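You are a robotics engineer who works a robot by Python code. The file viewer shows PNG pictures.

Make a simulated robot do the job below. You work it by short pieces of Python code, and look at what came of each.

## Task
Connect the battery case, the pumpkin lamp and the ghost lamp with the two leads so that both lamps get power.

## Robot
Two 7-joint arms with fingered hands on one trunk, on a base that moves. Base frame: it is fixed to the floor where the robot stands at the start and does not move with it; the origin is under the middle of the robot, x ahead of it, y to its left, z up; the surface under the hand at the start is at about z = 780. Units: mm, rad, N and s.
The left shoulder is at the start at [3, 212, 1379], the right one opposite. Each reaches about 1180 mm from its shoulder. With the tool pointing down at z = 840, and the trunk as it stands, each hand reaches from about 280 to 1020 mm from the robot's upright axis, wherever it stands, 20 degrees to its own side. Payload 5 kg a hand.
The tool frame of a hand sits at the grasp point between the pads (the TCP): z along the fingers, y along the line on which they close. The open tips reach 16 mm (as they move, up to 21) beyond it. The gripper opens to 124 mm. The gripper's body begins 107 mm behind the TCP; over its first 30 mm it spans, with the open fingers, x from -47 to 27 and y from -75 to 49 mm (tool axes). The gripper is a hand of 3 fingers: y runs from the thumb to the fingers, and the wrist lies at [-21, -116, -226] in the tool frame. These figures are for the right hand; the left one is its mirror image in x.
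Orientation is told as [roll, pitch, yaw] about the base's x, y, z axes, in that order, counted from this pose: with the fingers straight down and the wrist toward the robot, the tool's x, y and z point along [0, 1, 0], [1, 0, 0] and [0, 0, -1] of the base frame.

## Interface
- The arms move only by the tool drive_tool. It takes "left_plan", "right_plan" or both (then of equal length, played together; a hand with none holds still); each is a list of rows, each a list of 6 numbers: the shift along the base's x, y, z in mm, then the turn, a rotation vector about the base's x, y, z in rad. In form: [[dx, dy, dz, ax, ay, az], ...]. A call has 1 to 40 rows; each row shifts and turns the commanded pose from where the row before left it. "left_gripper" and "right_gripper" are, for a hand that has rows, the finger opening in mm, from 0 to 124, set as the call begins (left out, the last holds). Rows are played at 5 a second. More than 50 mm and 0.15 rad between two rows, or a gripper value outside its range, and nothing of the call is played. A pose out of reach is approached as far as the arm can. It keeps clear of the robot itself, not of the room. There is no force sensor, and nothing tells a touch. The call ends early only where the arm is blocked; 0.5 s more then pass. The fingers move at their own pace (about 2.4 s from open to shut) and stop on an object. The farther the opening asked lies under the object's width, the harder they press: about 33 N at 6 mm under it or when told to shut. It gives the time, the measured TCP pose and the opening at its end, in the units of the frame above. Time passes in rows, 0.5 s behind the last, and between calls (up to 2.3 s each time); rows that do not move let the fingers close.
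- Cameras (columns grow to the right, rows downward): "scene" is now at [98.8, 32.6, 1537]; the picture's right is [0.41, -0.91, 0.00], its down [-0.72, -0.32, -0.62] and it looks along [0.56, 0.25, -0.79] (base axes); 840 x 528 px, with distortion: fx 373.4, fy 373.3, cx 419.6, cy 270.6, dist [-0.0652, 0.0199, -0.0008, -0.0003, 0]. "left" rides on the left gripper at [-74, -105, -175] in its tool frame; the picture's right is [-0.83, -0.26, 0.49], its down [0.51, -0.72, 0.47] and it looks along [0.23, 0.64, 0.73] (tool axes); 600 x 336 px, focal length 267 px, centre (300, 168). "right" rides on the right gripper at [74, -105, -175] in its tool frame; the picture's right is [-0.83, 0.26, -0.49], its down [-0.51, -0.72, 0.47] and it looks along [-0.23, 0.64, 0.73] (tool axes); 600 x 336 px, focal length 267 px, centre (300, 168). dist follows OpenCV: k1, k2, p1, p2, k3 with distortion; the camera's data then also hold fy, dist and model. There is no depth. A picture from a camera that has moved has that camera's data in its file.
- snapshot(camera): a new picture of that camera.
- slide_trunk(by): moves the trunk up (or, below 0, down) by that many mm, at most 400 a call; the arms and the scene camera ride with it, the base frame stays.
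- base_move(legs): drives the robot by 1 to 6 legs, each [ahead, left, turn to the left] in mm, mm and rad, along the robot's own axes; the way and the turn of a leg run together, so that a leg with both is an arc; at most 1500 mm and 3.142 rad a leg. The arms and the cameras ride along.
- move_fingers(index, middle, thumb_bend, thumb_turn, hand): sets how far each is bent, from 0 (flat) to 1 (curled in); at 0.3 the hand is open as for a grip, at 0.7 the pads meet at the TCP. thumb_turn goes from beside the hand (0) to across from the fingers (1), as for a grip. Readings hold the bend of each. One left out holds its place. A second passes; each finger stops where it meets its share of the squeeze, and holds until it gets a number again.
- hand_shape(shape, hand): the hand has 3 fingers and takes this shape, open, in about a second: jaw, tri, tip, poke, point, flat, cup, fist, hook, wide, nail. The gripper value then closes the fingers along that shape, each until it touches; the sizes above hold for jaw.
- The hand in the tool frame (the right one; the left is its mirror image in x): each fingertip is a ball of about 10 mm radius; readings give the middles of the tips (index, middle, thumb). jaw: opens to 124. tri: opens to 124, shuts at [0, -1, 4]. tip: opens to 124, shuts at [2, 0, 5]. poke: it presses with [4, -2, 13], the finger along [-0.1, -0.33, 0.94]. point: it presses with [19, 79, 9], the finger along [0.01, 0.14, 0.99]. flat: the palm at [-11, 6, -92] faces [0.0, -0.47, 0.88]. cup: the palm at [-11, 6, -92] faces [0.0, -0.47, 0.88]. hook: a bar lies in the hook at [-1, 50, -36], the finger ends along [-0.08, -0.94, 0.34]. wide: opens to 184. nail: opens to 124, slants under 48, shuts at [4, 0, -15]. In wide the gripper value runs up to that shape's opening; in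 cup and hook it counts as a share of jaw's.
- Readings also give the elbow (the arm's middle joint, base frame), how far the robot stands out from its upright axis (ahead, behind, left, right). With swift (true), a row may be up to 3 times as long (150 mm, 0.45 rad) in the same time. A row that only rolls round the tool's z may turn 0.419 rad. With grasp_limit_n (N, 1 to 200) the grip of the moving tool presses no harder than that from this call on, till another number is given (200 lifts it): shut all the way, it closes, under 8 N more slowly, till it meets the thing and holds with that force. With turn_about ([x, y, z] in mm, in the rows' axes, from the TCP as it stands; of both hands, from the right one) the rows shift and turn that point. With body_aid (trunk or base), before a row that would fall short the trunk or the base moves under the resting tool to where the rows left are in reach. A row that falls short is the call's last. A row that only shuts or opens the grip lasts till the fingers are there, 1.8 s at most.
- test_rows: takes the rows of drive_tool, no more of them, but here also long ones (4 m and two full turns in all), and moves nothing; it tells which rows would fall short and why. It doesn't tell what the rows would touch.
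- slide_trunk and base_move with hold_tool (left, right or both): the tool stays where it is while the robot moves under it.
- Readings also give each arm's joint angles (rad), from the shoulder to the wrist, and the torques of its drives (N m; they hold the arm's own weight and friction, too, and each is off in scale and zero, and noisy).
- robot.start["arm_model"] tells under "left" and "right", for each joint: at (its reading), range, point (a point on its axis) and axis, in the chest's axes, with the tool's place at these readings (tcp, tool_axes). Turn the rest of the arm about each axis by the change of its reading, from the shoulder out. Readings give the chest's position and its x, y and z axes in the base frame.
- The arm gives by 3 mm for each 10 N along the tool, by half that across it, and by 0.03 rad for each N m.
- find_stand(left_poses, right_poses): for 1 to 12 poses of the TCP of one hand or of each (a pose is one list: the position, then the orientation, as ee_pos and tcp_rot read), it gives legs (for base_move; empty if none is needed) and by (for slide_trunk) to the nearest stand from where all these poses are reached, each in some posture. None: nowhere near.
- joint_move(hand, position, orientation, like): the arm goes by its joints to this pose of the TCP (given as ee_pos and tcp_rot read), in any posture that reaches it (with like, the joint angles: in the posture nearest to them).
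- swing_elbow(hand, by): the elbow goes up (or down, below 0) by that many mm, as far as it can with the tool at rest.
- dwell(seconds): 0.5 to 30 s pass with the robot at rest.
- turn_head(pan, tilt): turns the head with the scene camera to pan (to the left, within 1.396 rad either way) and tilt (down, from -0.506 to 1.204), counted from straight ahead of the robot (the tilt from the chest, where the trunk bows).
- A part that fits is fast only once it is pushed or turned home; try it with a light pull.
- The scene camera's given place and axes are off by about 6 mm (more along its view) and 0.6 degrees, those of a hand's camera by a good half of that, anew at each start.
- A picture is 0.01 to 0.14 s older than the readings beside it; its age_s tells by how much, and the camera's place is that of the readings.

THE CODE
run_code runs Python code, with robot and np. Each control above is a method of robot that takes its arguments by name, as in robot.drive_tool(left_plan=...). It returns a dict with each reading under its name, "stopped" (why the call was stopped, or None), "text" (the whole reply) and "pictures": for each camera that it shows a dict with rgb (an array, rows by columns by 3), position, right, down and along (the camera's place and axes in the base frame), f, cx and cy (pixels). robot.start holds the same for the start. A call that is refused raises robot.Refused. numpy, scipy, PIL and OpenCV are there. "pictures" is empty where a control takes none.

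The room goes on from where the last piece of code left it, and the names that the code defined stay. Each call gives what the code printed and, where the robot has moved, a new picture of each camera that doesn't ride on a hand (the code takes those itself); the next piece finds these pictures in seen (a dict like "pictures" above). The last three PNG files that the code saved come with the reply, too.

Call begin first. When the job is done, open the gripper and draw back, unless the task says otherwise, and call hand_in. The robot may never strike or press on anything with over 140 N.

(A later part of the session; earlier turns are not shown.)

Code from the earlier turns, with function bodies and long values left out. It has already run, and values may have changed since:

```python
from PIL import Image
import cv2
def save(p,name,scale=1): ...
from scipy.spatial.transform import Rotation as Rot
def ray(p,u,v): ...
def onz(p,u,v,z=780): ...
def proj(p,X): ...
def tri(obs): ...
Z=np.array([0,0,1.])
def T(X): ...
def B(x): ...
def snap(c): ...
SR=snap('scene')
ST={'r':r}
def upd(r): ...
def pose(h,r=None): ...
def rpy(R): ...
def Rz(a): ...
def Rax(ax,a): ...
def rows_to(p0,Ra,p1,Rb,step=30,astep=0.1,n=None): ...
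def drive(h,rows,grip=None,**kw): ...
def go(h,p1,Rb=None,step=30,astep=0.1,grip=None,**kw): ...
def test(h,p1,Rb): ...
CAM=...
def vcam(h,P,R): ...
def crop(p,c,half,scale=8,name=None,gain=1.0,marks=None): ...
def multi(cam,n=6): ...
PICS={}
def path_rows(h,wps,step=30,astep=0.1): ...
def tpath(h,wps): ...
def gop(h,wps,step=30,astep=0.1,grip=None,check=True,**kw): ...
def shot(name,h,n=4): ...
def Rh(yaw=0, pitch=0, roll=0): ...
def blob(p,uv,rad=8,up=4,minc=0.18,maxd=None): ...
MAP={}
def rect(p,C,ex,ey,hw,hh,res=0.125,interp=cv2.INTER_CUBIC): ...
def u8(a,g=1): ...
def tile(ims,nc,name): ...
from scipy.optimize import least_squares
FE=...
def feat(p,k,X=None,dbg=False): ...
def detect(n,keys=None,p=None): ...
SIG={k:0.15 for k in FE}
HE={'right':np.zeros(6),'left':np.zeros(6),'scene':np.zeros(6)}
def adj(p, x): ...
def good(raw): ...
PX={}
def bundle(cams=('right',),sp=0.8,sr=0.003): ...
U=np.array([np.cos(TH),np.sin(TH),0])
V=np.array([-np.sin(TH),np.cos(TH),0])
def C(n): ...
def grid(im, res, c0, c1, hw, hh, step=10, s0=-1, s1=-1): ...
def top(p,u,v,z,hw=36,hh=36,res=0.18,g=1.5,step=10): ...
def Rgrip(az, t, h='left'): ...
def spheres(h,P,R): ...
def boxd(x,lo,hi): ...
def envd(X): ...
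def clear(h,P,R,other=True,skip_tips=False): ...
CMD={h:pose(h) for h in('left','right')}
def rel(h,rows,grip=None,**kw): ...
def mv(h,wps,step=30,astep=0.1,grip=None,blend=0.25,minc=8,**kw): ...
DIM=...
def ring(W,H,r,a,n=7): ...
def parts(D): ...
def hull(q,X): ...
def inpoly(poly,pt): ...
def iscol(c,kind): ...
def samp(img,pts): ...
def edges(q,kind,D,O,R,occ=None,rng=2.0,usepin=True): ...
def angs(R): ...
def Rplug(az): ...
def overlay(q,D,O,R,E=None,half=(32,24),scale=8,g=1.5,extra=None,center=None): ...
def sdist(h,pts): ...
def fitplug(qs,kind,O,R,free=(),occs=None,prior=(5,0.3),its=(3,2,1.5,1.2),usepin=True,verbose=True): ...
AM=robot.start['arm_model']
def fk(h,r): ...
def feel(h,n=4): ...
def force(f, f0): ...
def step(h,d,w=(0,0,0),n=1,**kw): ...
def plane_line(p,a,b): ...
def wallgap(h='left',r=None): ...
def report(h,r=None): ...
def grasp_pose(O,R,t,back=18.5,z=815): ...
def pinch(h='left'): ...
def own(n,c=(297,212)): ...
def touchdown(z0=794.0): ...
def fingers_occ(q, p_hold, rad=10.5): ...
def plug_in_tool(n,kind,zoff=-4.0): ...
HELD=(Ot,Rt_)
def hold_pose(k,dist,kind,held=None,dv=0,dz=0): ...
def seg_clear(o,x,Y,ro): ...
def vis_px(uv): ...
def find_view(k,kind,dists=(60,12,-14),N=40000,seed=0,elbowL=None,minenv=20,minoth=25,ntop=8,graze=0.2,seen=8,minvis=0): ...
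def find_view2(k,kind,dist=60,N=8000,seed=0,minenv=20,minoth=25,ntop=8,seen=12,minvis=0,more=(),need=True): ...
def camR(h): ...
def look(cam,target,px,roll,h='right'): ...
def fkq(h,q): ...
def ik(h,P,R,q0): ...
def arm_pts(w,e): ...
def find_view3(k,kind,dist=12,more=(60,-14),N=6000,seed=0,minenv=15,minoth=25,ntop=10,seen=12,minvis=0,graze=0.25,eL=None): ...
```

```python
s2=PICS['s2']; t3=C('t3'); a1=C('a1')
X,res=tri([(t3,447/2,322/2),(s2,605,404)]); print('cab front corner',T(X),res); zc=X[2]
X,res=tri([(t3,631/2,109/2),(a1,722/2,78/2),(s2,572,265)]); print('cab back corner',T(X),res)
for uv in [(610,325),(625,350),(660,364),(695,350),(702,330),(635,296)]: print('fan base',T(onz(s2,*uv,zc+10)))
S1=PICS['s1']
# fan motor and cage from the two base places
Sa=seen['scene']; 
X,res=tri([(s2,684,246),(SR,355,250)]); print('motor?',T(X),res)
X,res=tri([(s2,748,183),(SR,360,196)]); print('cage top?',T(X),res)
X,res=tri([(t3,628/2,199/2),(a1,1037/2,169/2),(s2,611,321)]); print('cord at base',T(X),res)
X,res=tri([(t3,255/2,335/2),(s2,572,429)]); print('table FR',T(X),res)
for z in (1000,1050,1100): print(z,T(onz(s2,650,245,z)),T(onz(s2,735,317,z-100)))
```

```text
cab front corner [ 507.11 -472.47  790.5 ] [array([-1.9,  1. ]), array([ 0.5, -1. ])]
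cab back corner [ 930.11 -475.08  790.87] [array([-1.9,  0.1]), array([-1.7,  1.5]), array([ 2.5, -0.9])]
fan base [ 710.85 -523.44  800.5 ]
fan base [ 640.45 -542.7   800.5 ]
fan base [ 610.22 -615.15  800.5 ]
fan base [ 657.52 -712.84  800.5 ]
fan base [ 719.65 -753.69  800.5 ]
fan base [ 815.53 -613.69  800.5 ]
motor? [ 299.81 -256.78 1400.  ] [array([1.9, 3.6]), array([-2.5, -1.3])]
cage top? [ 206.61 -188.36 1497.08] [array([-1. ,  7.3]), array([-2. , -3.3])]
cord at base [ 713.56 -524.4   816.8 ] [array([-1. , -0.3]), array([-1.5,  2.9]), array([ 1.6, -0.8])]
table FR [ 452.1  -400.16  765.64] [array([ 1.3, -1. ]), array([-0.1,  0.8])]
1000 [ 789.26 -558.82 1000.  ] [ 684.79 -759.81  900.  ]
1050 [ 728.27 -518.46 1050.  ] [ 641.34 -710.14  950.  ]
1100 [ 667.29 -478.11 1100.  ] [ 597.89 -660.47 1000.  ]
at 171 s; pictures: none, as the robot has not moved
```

```python
def envd(X):
    x=T(X); ds={
     'table':boxd(x,[445,-400,700],[915,255,780.5]),'bat':boxd(x,[775,110,780],[865,203,872]),'pbox':boxd(x,[775,-132,780],[865,4,852]),'gbox':boxd(x,[775,-345,780],[865,-243,852]),
     'pump':np.linalg.norm(x-[821,-64,897],axis=-1)-52,'stem':np.linalg.norm(x-[821,-64,950],axis=-1)-14,
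     'ghost':np.linalg.norm(x-np.c_[np.full(len(x),821),np.full(len(x),-294),np.clip(x[:,2],850,940)],axis=-1)-36,
     'wall':925-x[:,0],'lwall':boxd(x,[356,278,0],[2000,2000,3000]),'cab':boxd(x,[500,-2000,0],[950,-470,792]),
     'fanbase':np.hypot(np.maximum(np.hypot(x[:,0]-712,x[:,1]+638)-118,0),np.maximum(x[:,2]-830,0)),
     'fanneck':boxd(x,[670,-690,790],[760,-580,1000]),'fanmotor':boxd(x,[650,-660,980],[790,-495,1140]),'fancage':boxd(x,[560,-800,900],[870,-625,1220])}
    return ds
VW=find_view3('pout','P',N=9000,minenv=25,minoth=35,minvis=-3,graze=0.3,seed=1)
```

```text
px/mm 1.02 P [ 672. -364.  964.] z [0.98 0.21 0.  ] x [-0.15  0.71 -0.69] cam [ 504. -419.  838.] env 31 oth 40 vis -1 graze 0.65 [ 42. 101.] arm 84 [ 0.09  0.1   0.26  1.63 -0.95  0.97  0.45]
px/mm 1.02 P [ 654. -338.  971.] z [ 0.81  0.58 -0.03] x [-0.51  0.69 -0.51] cam [ 502. -435.  850.] env 35 oth 41 vis -3 graze 0.63 [ 49. 253.] arm 61 [ 0.15  0.3   0.1   1.51 -0.71  1.14  0.68]
px/mm 1.00 P [ 596. -348.  976.] z [0.82 0.58 0.04] x [-0.43  0.66 -0.61] cam [ 461. -451.  842.] env 40 oth 52 vis -2 graze 0.67 [ 48. 269.] arm 87 [ 0.06  0.27  0.18  1.59 -0.73  1.25  0.59]
px/mm 1.00 P [ 579. -376. 1003.] z [0.92 0.2  0.33] x [ 0.21  0.46 -0.87] cam [ 465. -469.  843.] env 34 oth 62 vis -2 graze 0.65 [42. 65.] arm 150 [ 0.16  1.01 -0.71  1.77 -2.62 -0.97  2.01]
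px/mm 0.99 P [ 641. -376.  978.] z [0.99 0.13 0.09] x [-0.01  0.62 -0.78] cam [ 483. -434.  841.] env 35 oth 42 vis -2 graze 0.66 [50. 71.] arm 125 [ 0.24  0.95 -0.74  1.72 -2.43 -0.83  2.19]
px/mm 0.97 P [ 635. -343.  972.] z [ 0.76  0.65 -0.05] x [-0.61  0.69 -0.39] cam [ 479. -441.  857.] env 32 oth 50 vis -3 graze 0.66 [ 66. 298.] arm 64 [ 0.13  0.34  0.07  1.51 -0.62  1.14  0.79]
px/mm 0.95 P [ 599. -191.  874.] z [0.33 0.94 0.1 ] x [ 0.51 -0.09 -0.86] cam [ 660. -398.  847.] env 26 oth 39 vis 1 graze 0.36 [101. 273.] arm 71 [ 0.39  0.45 -0.34  1.42 -1.29  1.53 -0.51]
px/mm 0.94 P [ 560. -329.  979.] z [0.73 0.68 0.09] x [-0.36  0.49 -0.79] cam [ 465. -469.  843.] env 34 oth 52 vis -2 graze 0.65 [ 56. 295.] arm 97 [ 0.05  0.36  0.11  1.62 -0.75  1.38  0.43]
px/mm 0.94 P [ 603. -333.  983.] z [0.77 0.63 0.06] x [-0.36  0.51 -0.78] cam [ 497. -468.  851.] env 28 oth 36 vis -3 graze 0.60 [ 56. 251.] arm 87 [ 0.12  0.36  0.1   1.57 -0.77  1.31  0.45]
px/mm 0.94 P [ 565. -362.  996.] z [0.92 0.26 0.3 ] x [ 0.16  0.45 -0.88] cam [ 454. -463.  840.] env 40 oth 58 vis -2 graze 0.66 [ 45. 102.] arm 153 [ 0.16  1.03 -0.74  1.78 -2.67 -0.97  2.06]
[9000 2347 8418 3002  826    0]
at 171 s; pictures: none, as the robot has not moved
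```

```python
def local_view(k,kind,cams,dists=(60,12,-14),N=1500,seed=0,ntop=3,q0=[0.2,0.4,-0.1,1.55,-1.0,1.2,0.0],eL=None,cap=40):
    rng=np.random.default_rng(seed); S=MAP[k]; e=np.array(ST['r']['left_elbow']) if eL is None else eL; Ys=[];ros=[]
    for d in dists:
        Y,ro=spheres('left',*hold_pose(k,d,kind)); a,b=arm_pts(Y[16],e); Ys.append(np.vstack([Y,a])); ros.append(np.r_[ro,b])
    Yall=np.vstack(Ys);rall=np.concatenate(ros); best=[]
    for cam in cams:
        cam=B(cam); out=[]
        for j in range(N):
            px=(rng.uniform(40,255),rng.uniform(35,300)); P,R=look(cam,S-20*U,px,rng.uniform(-np.pi,np.pi)); c=vcam('right',P,R)
            X,r=spheres('right',P,R)
            if (X[:,2]-r).min()<795: continue
            if not all(vis_px(x) for x in proj(c,[S-U*(dists[0]+20),S,S+18*Z])): continue
            ce=min((dd-r).min() for dd in envd(X).values()); co=(np.linalg.norm(X[:,None]-Yall[None],axis=2)-r[:,None]-rall[None]).min()
            s=np.linalg.norm(proj(c,S+Z)-proj(c,S)); out.append((min(ce+8,co,cap)+15*s,P,R,ce,co,s,px))
        out.sort(key=lambda o:-o[0]); n=0
        for o in out[:30]:
            q,pt=ik('right',o[1],o[2],q0)
            if q is None: continue
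            a,b=arm_pts(spheres('right',o[1],o[2])[0][16],pt[3]); ca=min((dd-b).min() for dd in envd(a).values())
            print(len(best),T(cam),'P',T(o[1]).round(),'z',T(o[2][:,2]),'x',T(o[2][:,0]),'env %.0f oth %.0f s %.2f'%o[3:6],np.round(o[6]),'arm %.0f'%ca,q); best.append((o[1],o[2],q)); n+=1
            if n>=ntop: break
    return best
BV=local_view('pout','P',[[540,-400,840],[575,-410,840],[610,-400,840]],ntop=2)
def jpath(h,q1,n=16):
    q0=np.array(ST['r'][h+'_joint angles']); worst={}
    for f in np.linspace(0,1,n):
        p,R,ax,pt=fkq(h,q0+f*(np.array(q1)-q0)); X,r=spheres(h,p,R); a,b=arm_pts(X[16],pt[3])
        d=clear(h,p,R); d.update({'arm_'+k:round(float((v-b).min())) for k,v in envd(a).items()})
        for k,v in d.items(): worst[k]=min(worst.get(k,999),v)
    return dict(sorted(worst.items(),key=lambda kv:kv[1])[:4])
```

```text
0 [ 540. -400.  840.] P [ 531. -190.  894.] z [0.55 0.8  0.23] x [ 0.51 -0.11 -0.86] env 36 oth 47 s 1.04 [ 55. 258.] arm 96 [ 0.08  0.42 -0.18  1.72 -1.27  1.29 -0.48]
1 [ 540. -400.  840.] P [ 542. -190.  893.] z [0.59 0.77 0.24] x [ 0.52 -0.14 -0.84] env 36 oth 44 s 0.98 [ 79. 240.] arm 94 [ 0.06  0.41 -0.17  1.72 -1.29  1.24 -0.51]
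2 [ 575. -410.  840.] P [ 546. -203.  898.] z [0.47 0.85 0.23] x [ 0.49 -0.04 -0.87] env 38 oth 39 s 1.10 [ 51. 258.] arm 82 [ 0.16  0.44 -0.2   1.62 -1.21  1.42 -0.49]
3 [ 575. -410.  840.] P [ 574. -197.  881.] z [0.58 0.81 0.09] x [ 0.37 -0.16 -0.91] env 39 oth 50 s 0.96 [121. 275.] arm 90 [ 0.19  0.46 -0.24  1.63 -1.29  1.29 -0.31]
4 [ 610. -400.  840.] P [ 569. -190.  878.] z [0.42 0.89 0.16] x [ 0.52 -0.09 -0.85] env 30 oth 46 s 1.13 [ 76. 272.] arm 77 [ 0.25  0.44 -0.27  1.55 -1.28  1.44 -0.51]
5 [ 610. -400.  840.] P [ 607. -188.  884.] z [0.57 0.81 0.11] x [ 0.38 -0.15 -0.91] env 36 oth 37 s 0.99 [139. 253.] arm 84 [ 0.26  0.43 -0.26  1.55 -1.28  1.31 -0.33]
at 171 s; pictures: none, as the robot has not moved
```

```python
Pv,Rv,qv=BV[3]
Pr=Pv+B([-190,-240,90]); qr,pt=ik('right',Pr,Rv,qv); print(T(Pr),qr,T(pt[3]))
r=mv('right',[(B([380,-580,930]),None)])
print(jpath('right',qr))
```

```text
[ 383.67 -437.04  970.98] [-0.41  0.8   0.28  1.92 -0.9   1.45 -0.45] [-108.97 -691.56 1078.27]
right cmd [ 380. -580.  930.] meas-cmd [-3.21 -0.35 -0.5 ] [-1.32 -4.28 -3.95] elbow [  49. -807. 1489.] gap 19.5 q [0.12, 1.869, -0.963, 2.346, -0.325, -0.534, 1.953]
   forearm {'fancage': 258, 'fanmotor': 348}
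   clear {'fancage': 89, 'cab': 114, 'fanbase': 158}
{'fancage': 125, 'other': 131, 'table': 148, 'cab': 154}
at 175 s; pictures: scene
```

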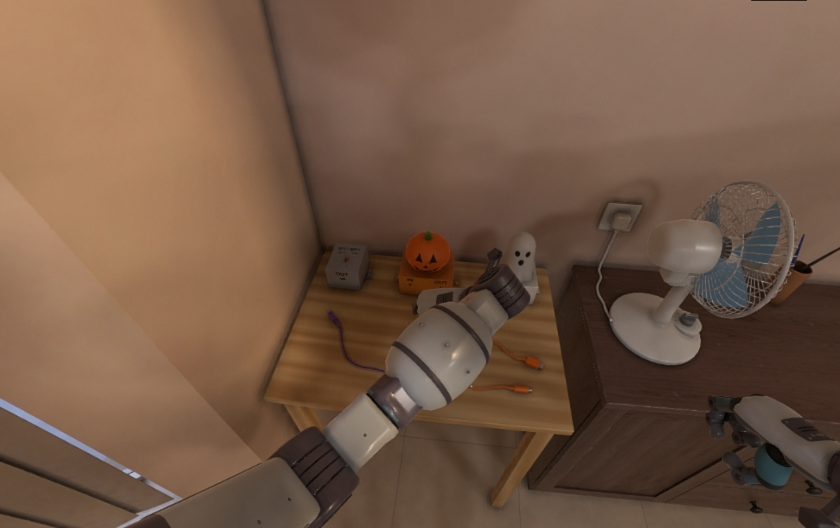

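```python
def jm(h,P,R,q):
    r=upd(robot.joint_move(hand=h,position=list(map(float,P)),orientation=list(map(float,rpy(R))),like=list(map(float,q)))); CMD[h]=(np.array(P,float),R); report(h,r); return r
r=jm('right',Pr,Rv,qr)
save(shot('t5','right'),'a.png',2)
print(tpath('right',[(Pv+B([-80,-100,20]),Rv),(Pv,Rv)]))
```

```text
right cmd [ 383.67 -437.04  970.98] meas-cmd [ 1.16 -0.05  0.12] [-0.83 -0.96  3.15] elbow [-106. -697. 1084.] gap 19.5 q [-0.414, 0.812, 0.274, 1.922, -0.892, 1.44, -0.461]
   forearm {'fancage': 166, 'cab': 218}
every row is in reach
at 181 s; pictures: scene, a.png
```

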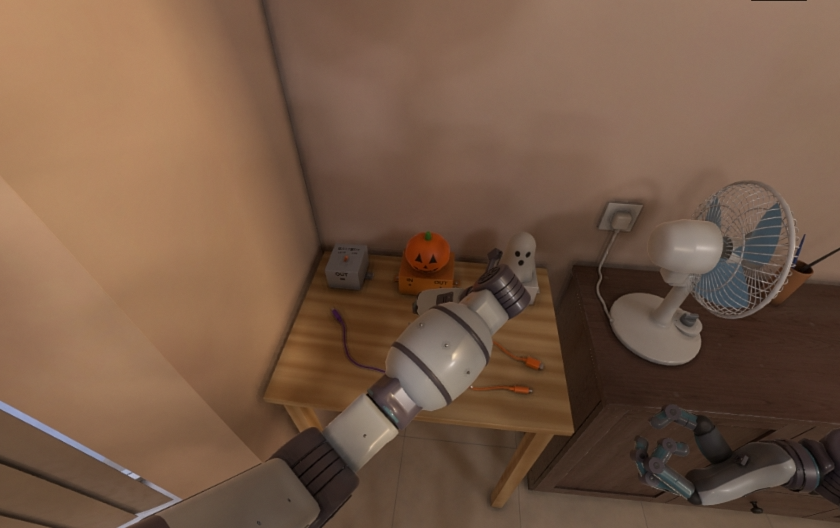

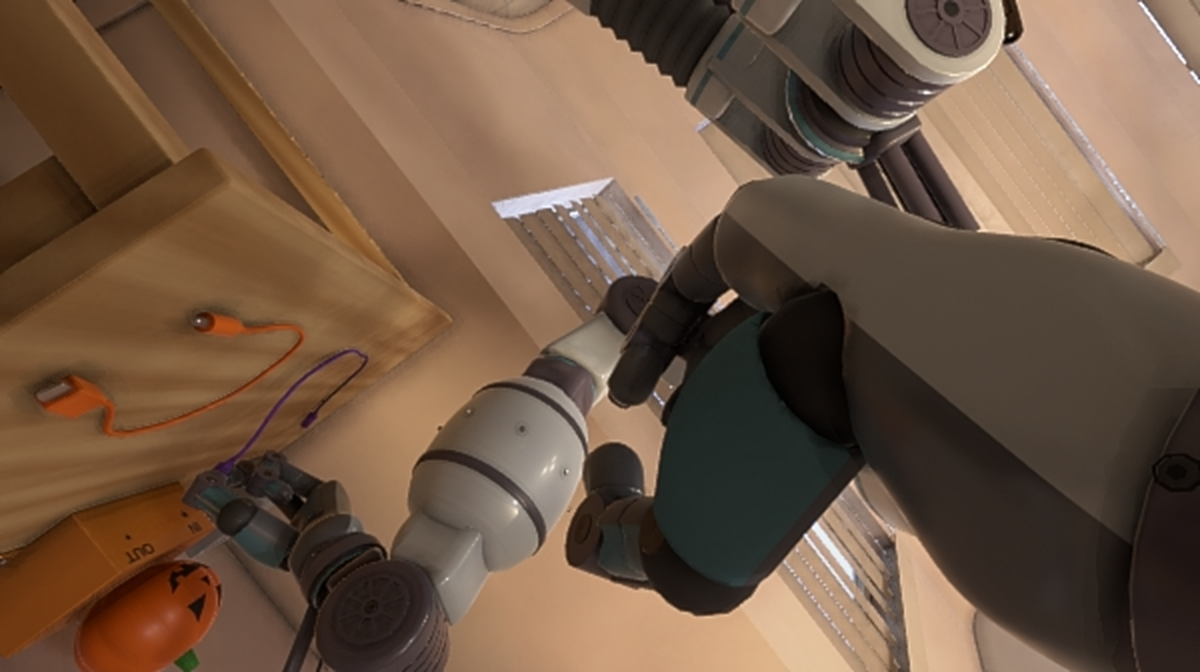

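```python
def upright(q,X,fov=0.5,size=(900,600),g=1.3,marks=None,polys=None):
    d=np.array(X)-q['position']; d/=np.linalg.norm(d); rr=np.cross(d,Z); rr/=np.linalg.norm(rr); dn=np.cross(d,rr); f=size[0]/2/np.tan(fov/2)
    xs,ys=np.meshgrid(np.arange(size[0])-size[0]/2,np.arange(size[1])-size[1]/2)
    uv=proj(q,q['position']+100*(d+xs.reshape(-1,1)/f*rr+ys.reshape(-1,1)/f*dn)).astype(np.float32)
    o=u8(cv2.remap(np.asarray(q['rgb'],np.float32),uv[:,0].reshape(xs.shape),uv[:,1].reshape(xs.shape),cv2.INTER_CUBIC),g).copy()
    v=dict(position=q['position'],right=rr,down=dn,along=d,f=f,cx=size[0]/2,cy=size[1]/2)
    if marks is not None:
        for m in np.atleast_2d(proj(v,marks)): cv2.circle(o,(int(m[0]),int(m[1])),2,(0,255,0),-1)
    for Xp in polys or []: cv2.polylines(o,[(hull(v,Xp)*16).astype(np.int32)],True,(0,255,0),1,cv2.LINE_AA,4)
    return o
r=mv('right',[(Pv+B([-70,-90,30]),Rv)],step=25)
if r is not None and min(wallgap('right').values())>30:
    r=mv('right',[(Pv,Rv)],step=15)
p=shot('v1','right'); save(p,'a.png',2); shot('o1','left')
Pl,Rl=pose('left'); Ow,Rw=Pl+Rl@HELD[0],Rl@HELD[1]
Image.fromarray(upright(C('v1'),MAP['pout']-50*U,0.55,(1200,700),polys=[Ow+x@Rw.T for x in parts(DIM['P'])[:2]],marks=[MAP['pout'],MAP['pin']])).save('b.png')
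```

```text
right cmd [ 503.67 -287.04  910.98] meas-cmd [-0.93  0.49 -0.88] [-0.1  -1.52  3.54] elbow [  21. -626.  995.] gap 19.5 q [0.012, 0.656, -0.15, 1.787, -1.115, 1.281, -0.356]
   forearm {'fancage': 82, 'cab': 109}
   clear {'cab': 54, 'table': 80, 'fancage': 82}
right cmd [ 573.67 -197.04  880.98] meas-cmd [ 0.88  0.87 -0.98] [-0.1  -1.52  3.54] elbow [  97. -561.  961.] gap 19.5 q [0.208, 0.508, -0.305, 1.632, -1.236, 1.237, -0.33]
   forearm {'cab': 74, 'fanmotor': 88}
   clear {'cab': 37, 'table': 39, 'other': 51}
at 186 s; pictures: scene, a.png, b.png
```

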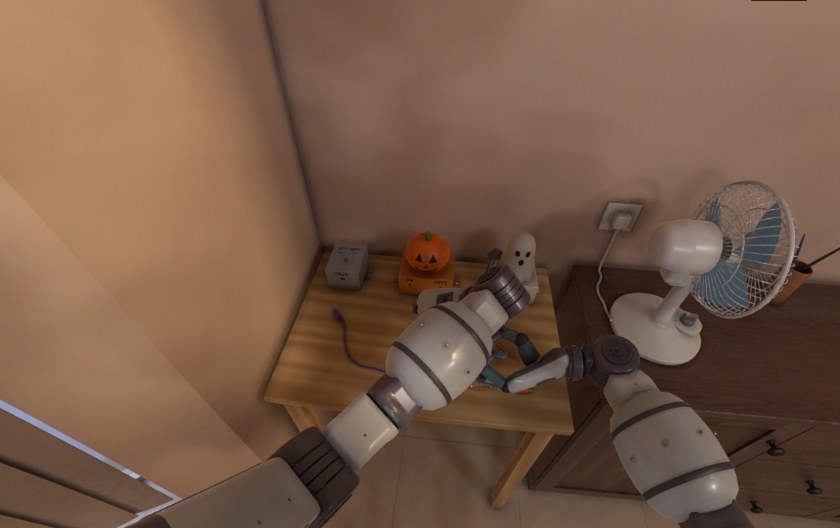

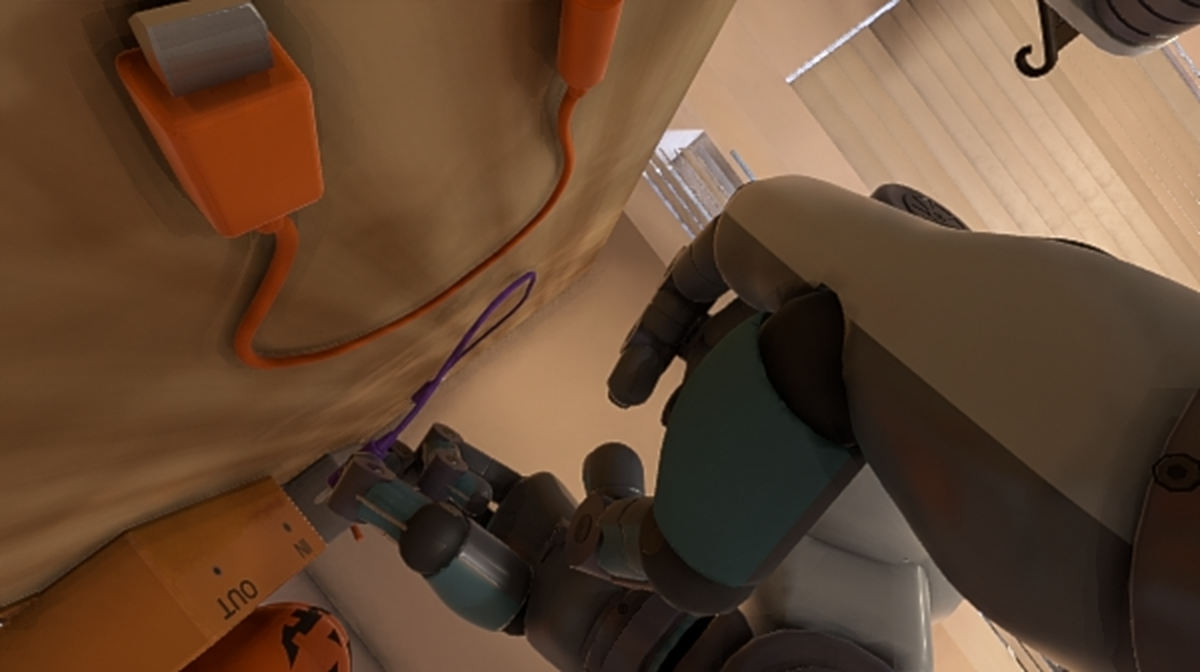

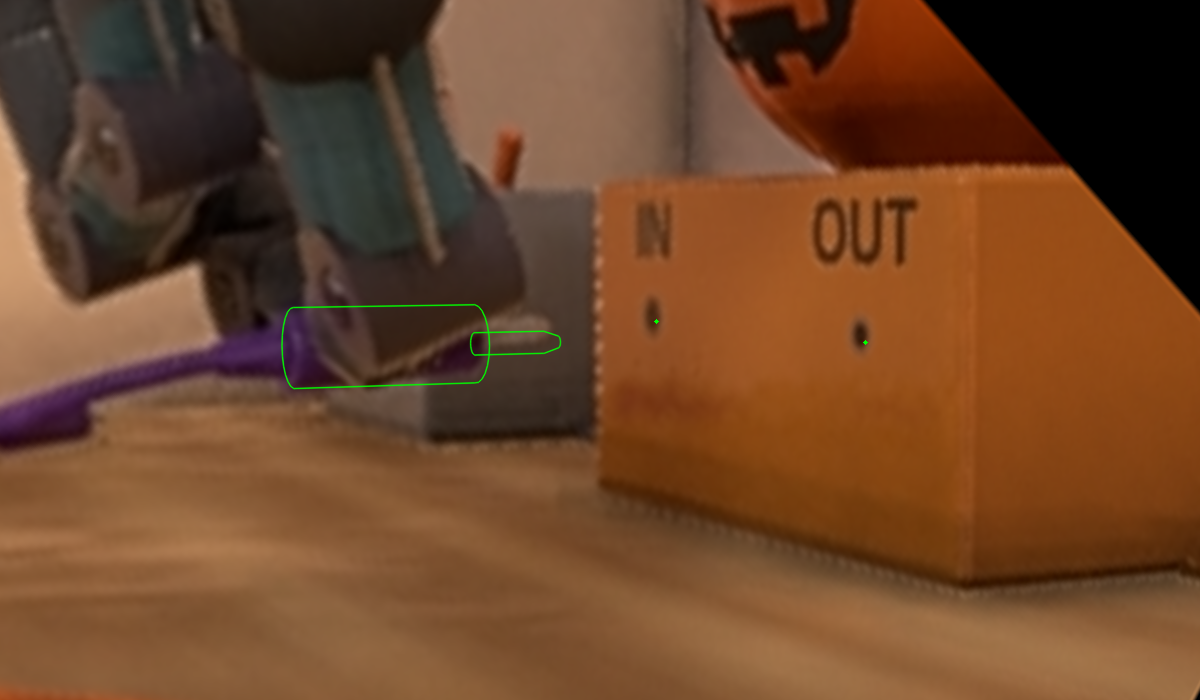

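```python
GRAZE=0.1
def feat(p,k,X=None):
    X=MAP[k].copy() if X is None else np.array(X,float); X0=X.copy(); hw,hh=FE[k]
    if (X-p['position'])@p['along']<30: return None
    d=X-p['position']; gz=d@U/np.linalg.norm(d)
    if gz<GRAZE: return None
    # widen the window where the face is seen at a slant
    e=[np.linalg.norm(proj(p,X+a)-proj(p,X)) for a in (V,Z)]
    for it in range(6):
        cs=proj(p,[X+a*hw*V+b*hh*Z for a in(-1,1) for b in(-1,1)])
        H,W=p['rgb'].shape[:2]
        if cs.min()<0 or cs[:,0].max()>W-1 or cs[:,1].max()>H-1: return None
        im,gx,gy=rect(p,X,-V,-Z,hw,hh,0.25); a=im[:,:,0]
        bd=np.zeros(a.shape,bool);bd[:2]=bd[-2:]=True;bd[:,:2]=bd[:,-2:]=True
        A=np.c_[np.ones(bd.sum()),gx[bd],gy[bd]]; wv=a[bd]>0.75*np.median(a[bd])
        co=np.linalg.lstsq(A[wv],a[bd][wv],rcond=None)[0]; bg=co[0]+co[1]*gx+co[2]*gy
        dk=1-a/np.maximum(bg,1); mx=np.percentile(dk,99)
        if mx<0.2: return None
        wt=np.clip(dk/mx-0.25,0,0.55)
        X=X-V*(wt*gx).sum()/wt.sum()-Z*(wt*gy).sum()/wt.sum()
    if np.linalg.norm(X-X0)>9: return None
    return proj(p,X),wt.sum()/0.55*0.0625,wt[bd].sum()/0.55*0.0625
def register(n,keys,sp=0.9,sr=0.003,emax=0.6,verbose=True):
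    p=PICS[n]; he=HE[p['cam']]; x=np.zeros(6); ob={}
    for it in range(2):
        q=adj(p,he+x); ob={}
        for k in keys:
            f=feat(q,k)
            if f is not None and f[2]<=emax: ob[k]=f
        if not ob: print(n,'no marks'); return None
        def fn(x):
            q=adj(p,he+x); return np.r_[np.ravel([(proj(q,MAP[k])-f[0])/SIG[k] for k,f in ob.items()]),x/np.r_[[sp]*3,[sr]*3]]
        s=least_squares(fn,x,x_scale=[1,1,1,.004,.004,.004]); x=s.x
    PX[n]=x; q=C(n)
    if verbose: print(n,'shift',x[:3],x[3:]*1000,{k:(np.round(proj(q,MAP[k])-f[0],2).tolist(),round(float(f[1])),round(float(f[2]),1)) for k,f in ob.items()})
    return q
r=mv('right',[(CMD['right'][0]+B([22,6,-15]),None)],step=8)
shot('v2','right',6); shot('o2','left',6)
register('v2',['pin','pout','pI','pO']); register('o2',['pin','pout','pI','pO','bat','bO'])
Pl,Rl=pose('left'); Ow,Rw=Pl+Rl@HELD[0],Rl@HELD[1]
Image.fromarray(upright(C('v2'),MAP['pout']-50*U,0.45,(1200,500),g=1.6,marks=[MAP['pout'],MAP['pin']])).save('b.png')
crop(PICS['o2'],(350,170),(85,80),6,'a.png',1.5,marks=proj(C('o2'),[MAP[k] for k in ['pin','pout','pI','pO']]))
```

```text
right cmd [ 595.89 -190.82  865.74] meas-cmd [0.12 0.16 0.56] [-0.07 -1.14  2.66] elbow [ 117. -548.  958.] gap 19.5 q [0.258, 0.478, -0.328, 1.548, -1.241, 1.25, -0.363]
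   forearm {'cab': 62, 'table': 74}
   clear {'table': 22, 'cab': 41, 'other': 51}
v2 shift [-0.3  -1.07  0.17] [2.12 0.82 1.8 ] {'pin': ([0.07, -0.03], 35, 0.0), 'pout': ([-0.13, -0.01], 16, 0.0), 'pI': ([-0.02, 0.18], 133, 0.0), 'pO': ([0.13, -0.14], 152, 0.0)}
o2 shift [-0.36  1.02  0.15] [ 1.28 -1.01  2.18] {'pin': ([-0.04, 0.17], 34, 0.0), 'pout': ([0.14, 0.21], 17, 0.0), 'pI': ([0.13, 0.36], 113, 0.0), 'pO': ([-0.29, -0.64], 139, 0.0), 'bat': ([-0.1, 0.01], 61, 0.0), 'bO': ([0.16, -0.37], 181, 0.0)}
at 187 s; pictures: scene, b.png, a.png
```

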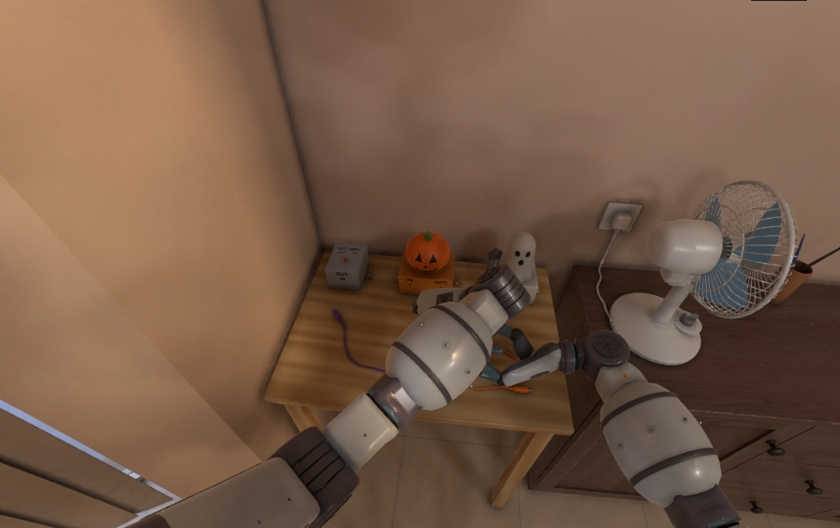

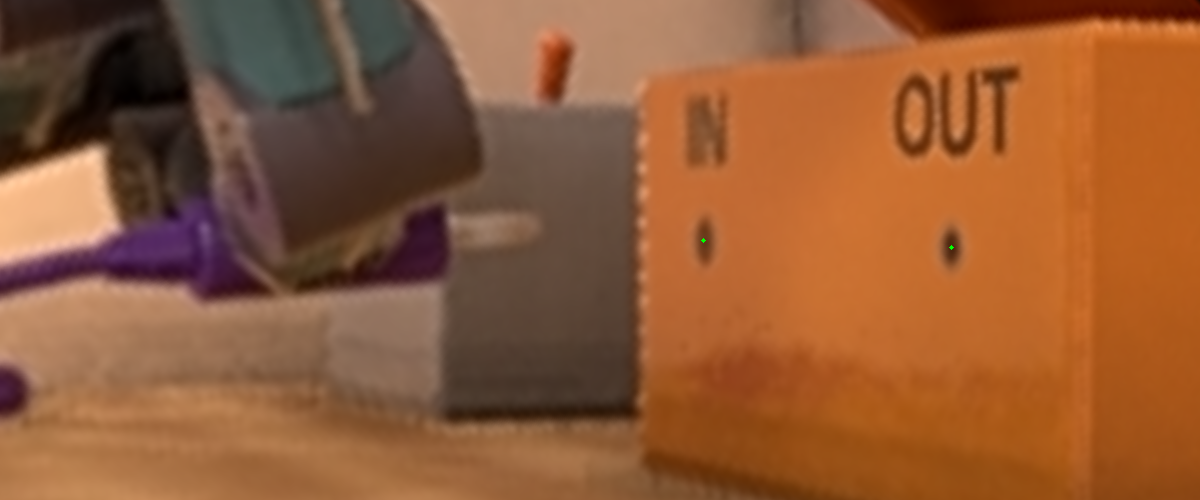

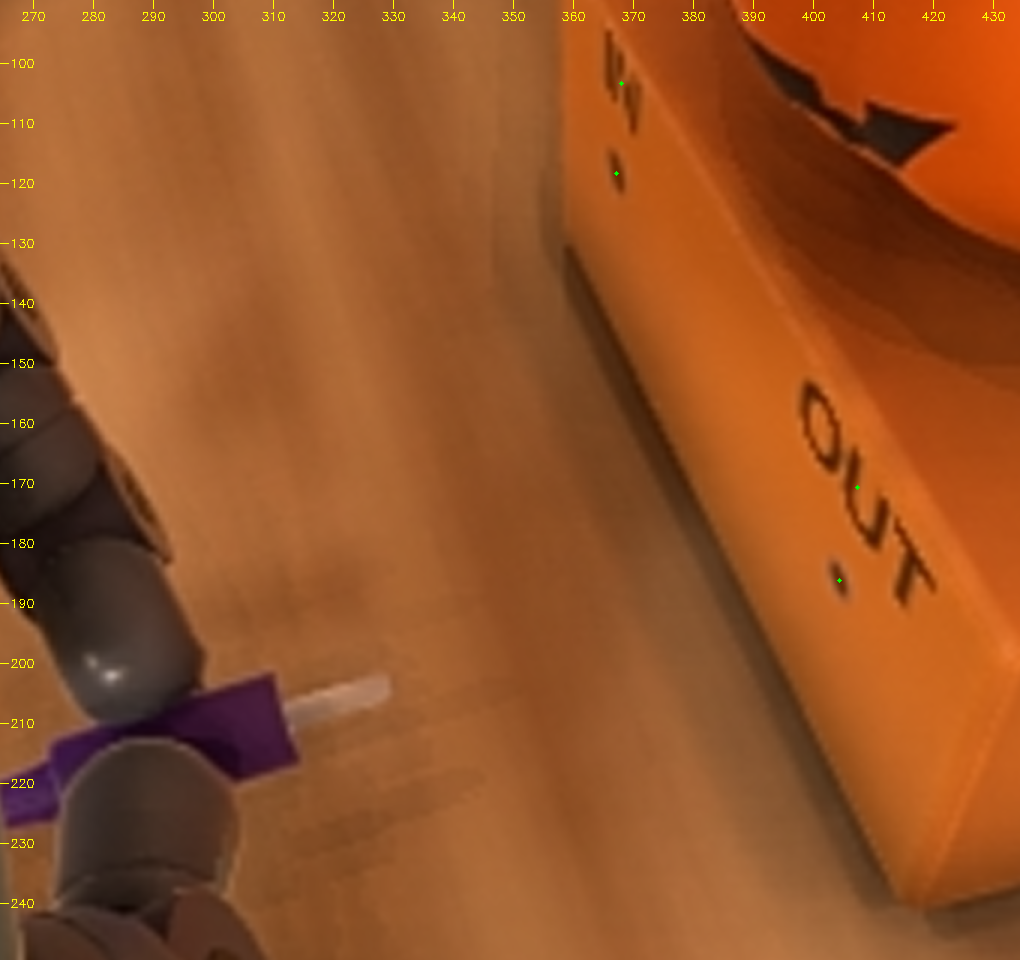

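```python
def thumb_occ(q,p_hold):
    P,R=p_hold['P'],p_hold['R']; tips=np.array(p_hold['rd']['left_fingertips']); t=tips[2]
    cyl=np.array([[x,12*np.cos(a),12*np.sin(a)] for x in(-13,13) for a in np.linspace(0,6.28,20)])+t+[0.5,-21,-9]
    sph=np.array([[np.cos(a)*np.cos(b),np.sin(a)*np.cos(b),np.sin(b)] for a in np.linspace(0,6.28,16) for b in np.linspace(-1.4,1.4,9)])*9.5+t
    return hull(q,P+np.vstack([cyl,sph])@R.T)
def stereo(no,nv,kind,k,held=None,name='a.png',its=(3,2,1.5,1.2)):
    global HELD
    po=PICS[no]; qo,qv=C(no),C(nv); Ot,Rt_=held or HELD
    O,R=po['P']+po['R']@Ot,po['R']@Rt_
    occ=[fingers_occ(qo,po)[1:],[thumb_occ(qv,po)]]
    O,R,D,E=fitplug([qo,qv],kind,O,R,occs=occ,its=its,prior=(4,0.2))
    tip=O+R[:,0]*D['Lp']; print('tip - hole',T(tip-MAP[k]),' front - hole',T(O-MAP[k]))
    tile([overlay(qo,D,O,R,E[0],half=(36,26),scale=9,g=1.6,extra=occ[0]),overlay(qv,D,O,R,E[1],half=(26,20),scale=12,g=2.0,extra=occ[1])],2,name)
    HELD=(po['R'].T@(O-po['P']),po['R'].T@R)
    return O,R,tip
H0=HELD
Rw=PICS['o2']['R']@HELD[1]; Ow=PICS['o2']['P']+PICS['o2']['R']@HELD[0]
Rw2=Rax(V,-0.07)@Rw; HELD=(PICS['o2']['R'].T@(Ow+1.3*Z-PICS['o2']['P']),PICS['o2']['R'].T@Rw2)
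O,R,tip=stereo('o2','v2','P','pout')
```

```text
P front [ 702.39 -103.34  822.57] tip [ 716.56 -102.96  823.46] az,el,roll(deg) [ 1.53  3.6  -0.  ] n [86, 46] rms 0.29 sd [0.12 0.11 0.12] [0.06 0.41 0.41] {}
tip - hole [-57.86   0.64   3.16]  front - hole [-72.03   0.26   2.27]
at 187 s; pictures: a.png
```

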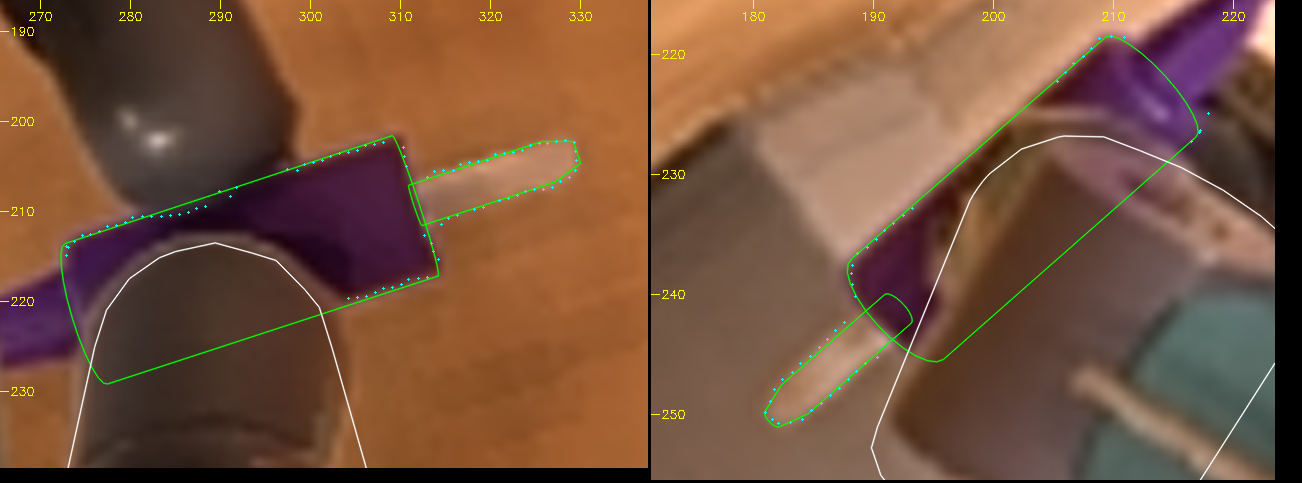

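```python
def align(R,tip,k,dist,kind='P',rot=True,dv=0,dz=0,stepmm=8):
    if not rot: w=np.zeros(3)
    elif kind=='A': w=Rot.from_matrix(Rplug(0)@R.T).as_rotvec()
    else: w=np.cross(R[:,0],U)
    Rc=Rot.from_rotvec(w).as_matrix(); P,Rl=CMD['left']
    P1=MAP[k]-U*dist+dv*V+dz*Z+Rc@(P-tip)
    print('shift',T(P1-P),'turn deg',np.degrees(T(w)))
    rel('left',rows_to(P,Rl,P1,Rc@Rl,stepmm,0.02))
cnt=[10]
def measure(kind,k,kv,ko,name='a.png',its=(2,1.5,1.2)):
    cnt[0]+=1; no,nv='o%d'%cnt[0],'v%d'%cnt[0]
    upd(robot.dwell(seconds=0.5)); shot(nv,'right',6); shot(no,'left',6)
    register(nv,kv); register(no,ko)
    return stereo(no,nv,kind,k,name=name,its=its)+(no,nv)
align(R,tip,'pout',14)
O,R,tip,no,nv=measure('P','pout',['pin','pout','pI','pO'],['pin','pout','pO'],its=(3,2,1.5,1.2))
Image.fromarray(upright(C(nv),MAP['pout']-20*U,0.3,(1100,600),g=1.7,marks=[MAP['pout'],tip])).save('b.png')
crop(PICS[no],(330,180),(70,70),6,'c.png',1.5,marks=proj(C(no),[MAP[k] for k in ['pin','pout','pI','pO']]))
```

```text
shift [43.13  0.27 -1.01] turn deg [-0.    3.59 -1.52]
v11 shift [-0.17 -0.83  0.22] [ 3.27 -0.31  1.21] {'pout': ([-0.08, 0.02], 18, 0.0), 'pO': ([0.14, -0.08], 153, 0.0)}
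o11 no marks
P front [ 744.93 -101.15  819.83] tip [ 759.13 -101.18  819.86] az,el,roll(deg) [-0.11  0.1   0.02] n [86, 30] rms 0.28 sd [0.12 0.13 0.18] [0.06 0.55 0.45] {}
tip - hole [-15.29   2.41  -0.45]  front - hole [-29.49   2.44  -0.47]
at 189 s; pictures: scene, a.png, b.png, c.png
```

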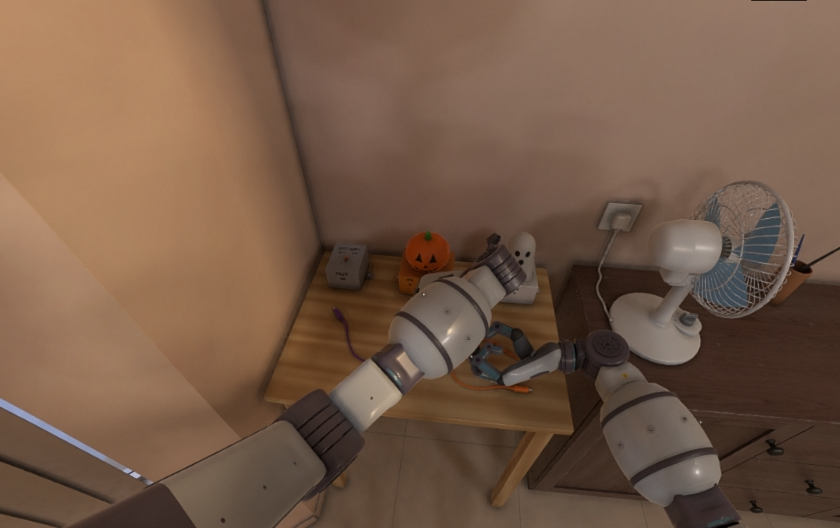

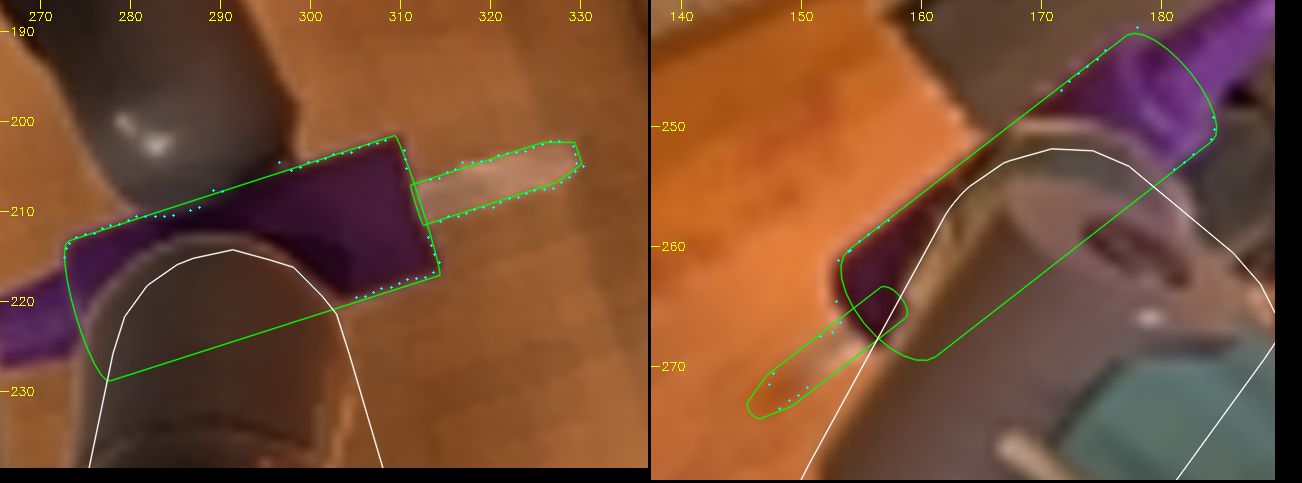

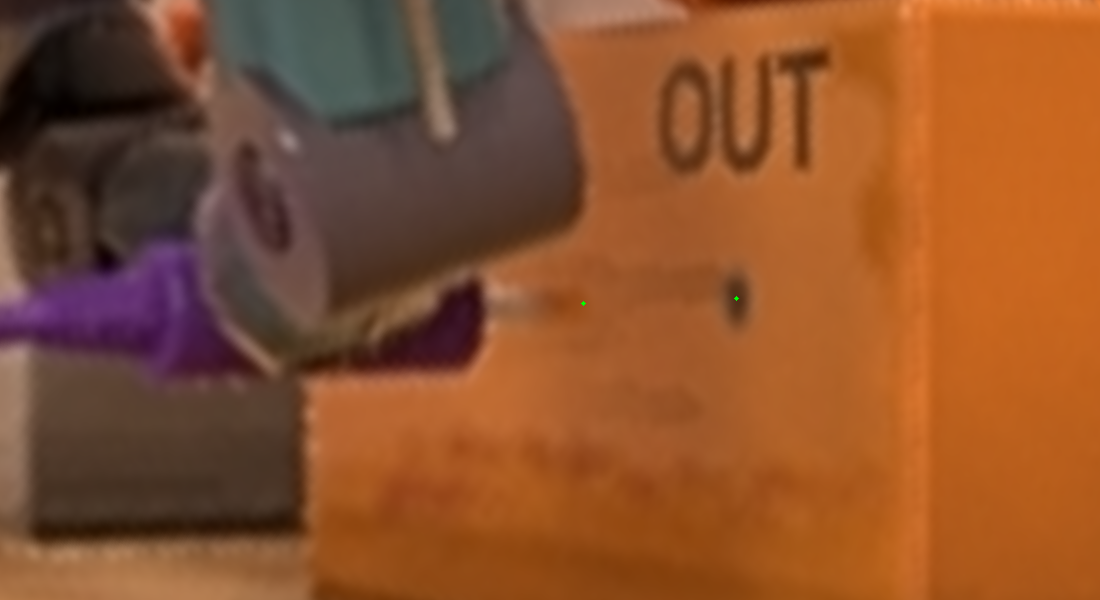

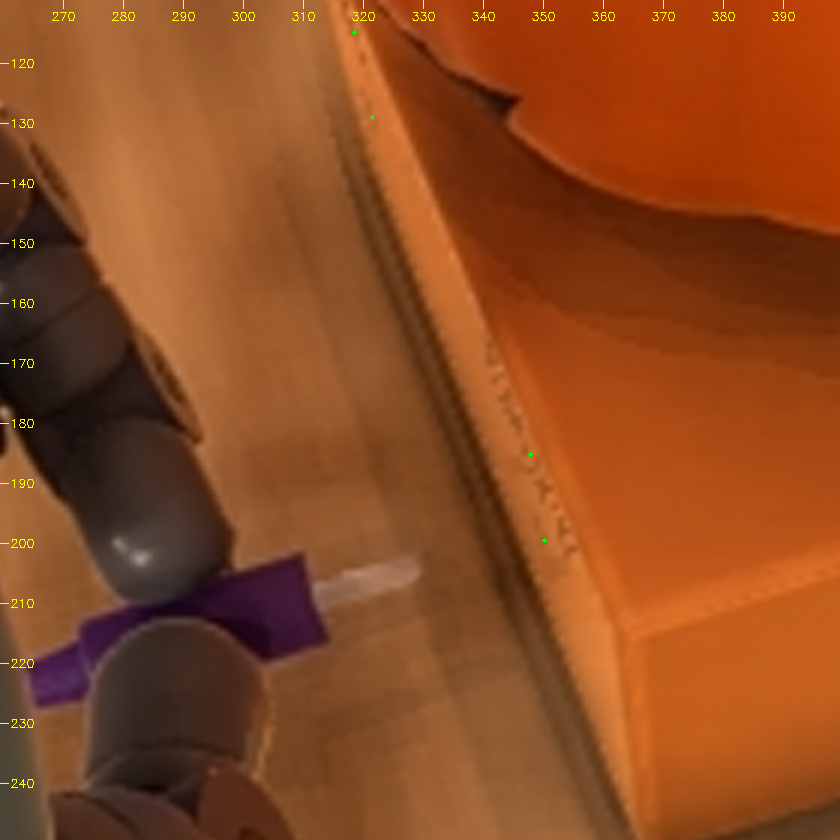

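```python
ims=[]
for n in ['o2',no]:
    ims.append(top(C(n),800,-120,850.5,hw=40,hh=40,res=0.15,g=1.5,step=10))
for n in ['o2',no]:
    ims.append(top(C(n),810,-135,780.5,hw=40,hh=40,res=0.15,g=2,step=10))
tile(ims,2,'a.png'); save(PICS[no],'b.png',2)
```

```text
at 189 s; pictures: a.png, b.png
```

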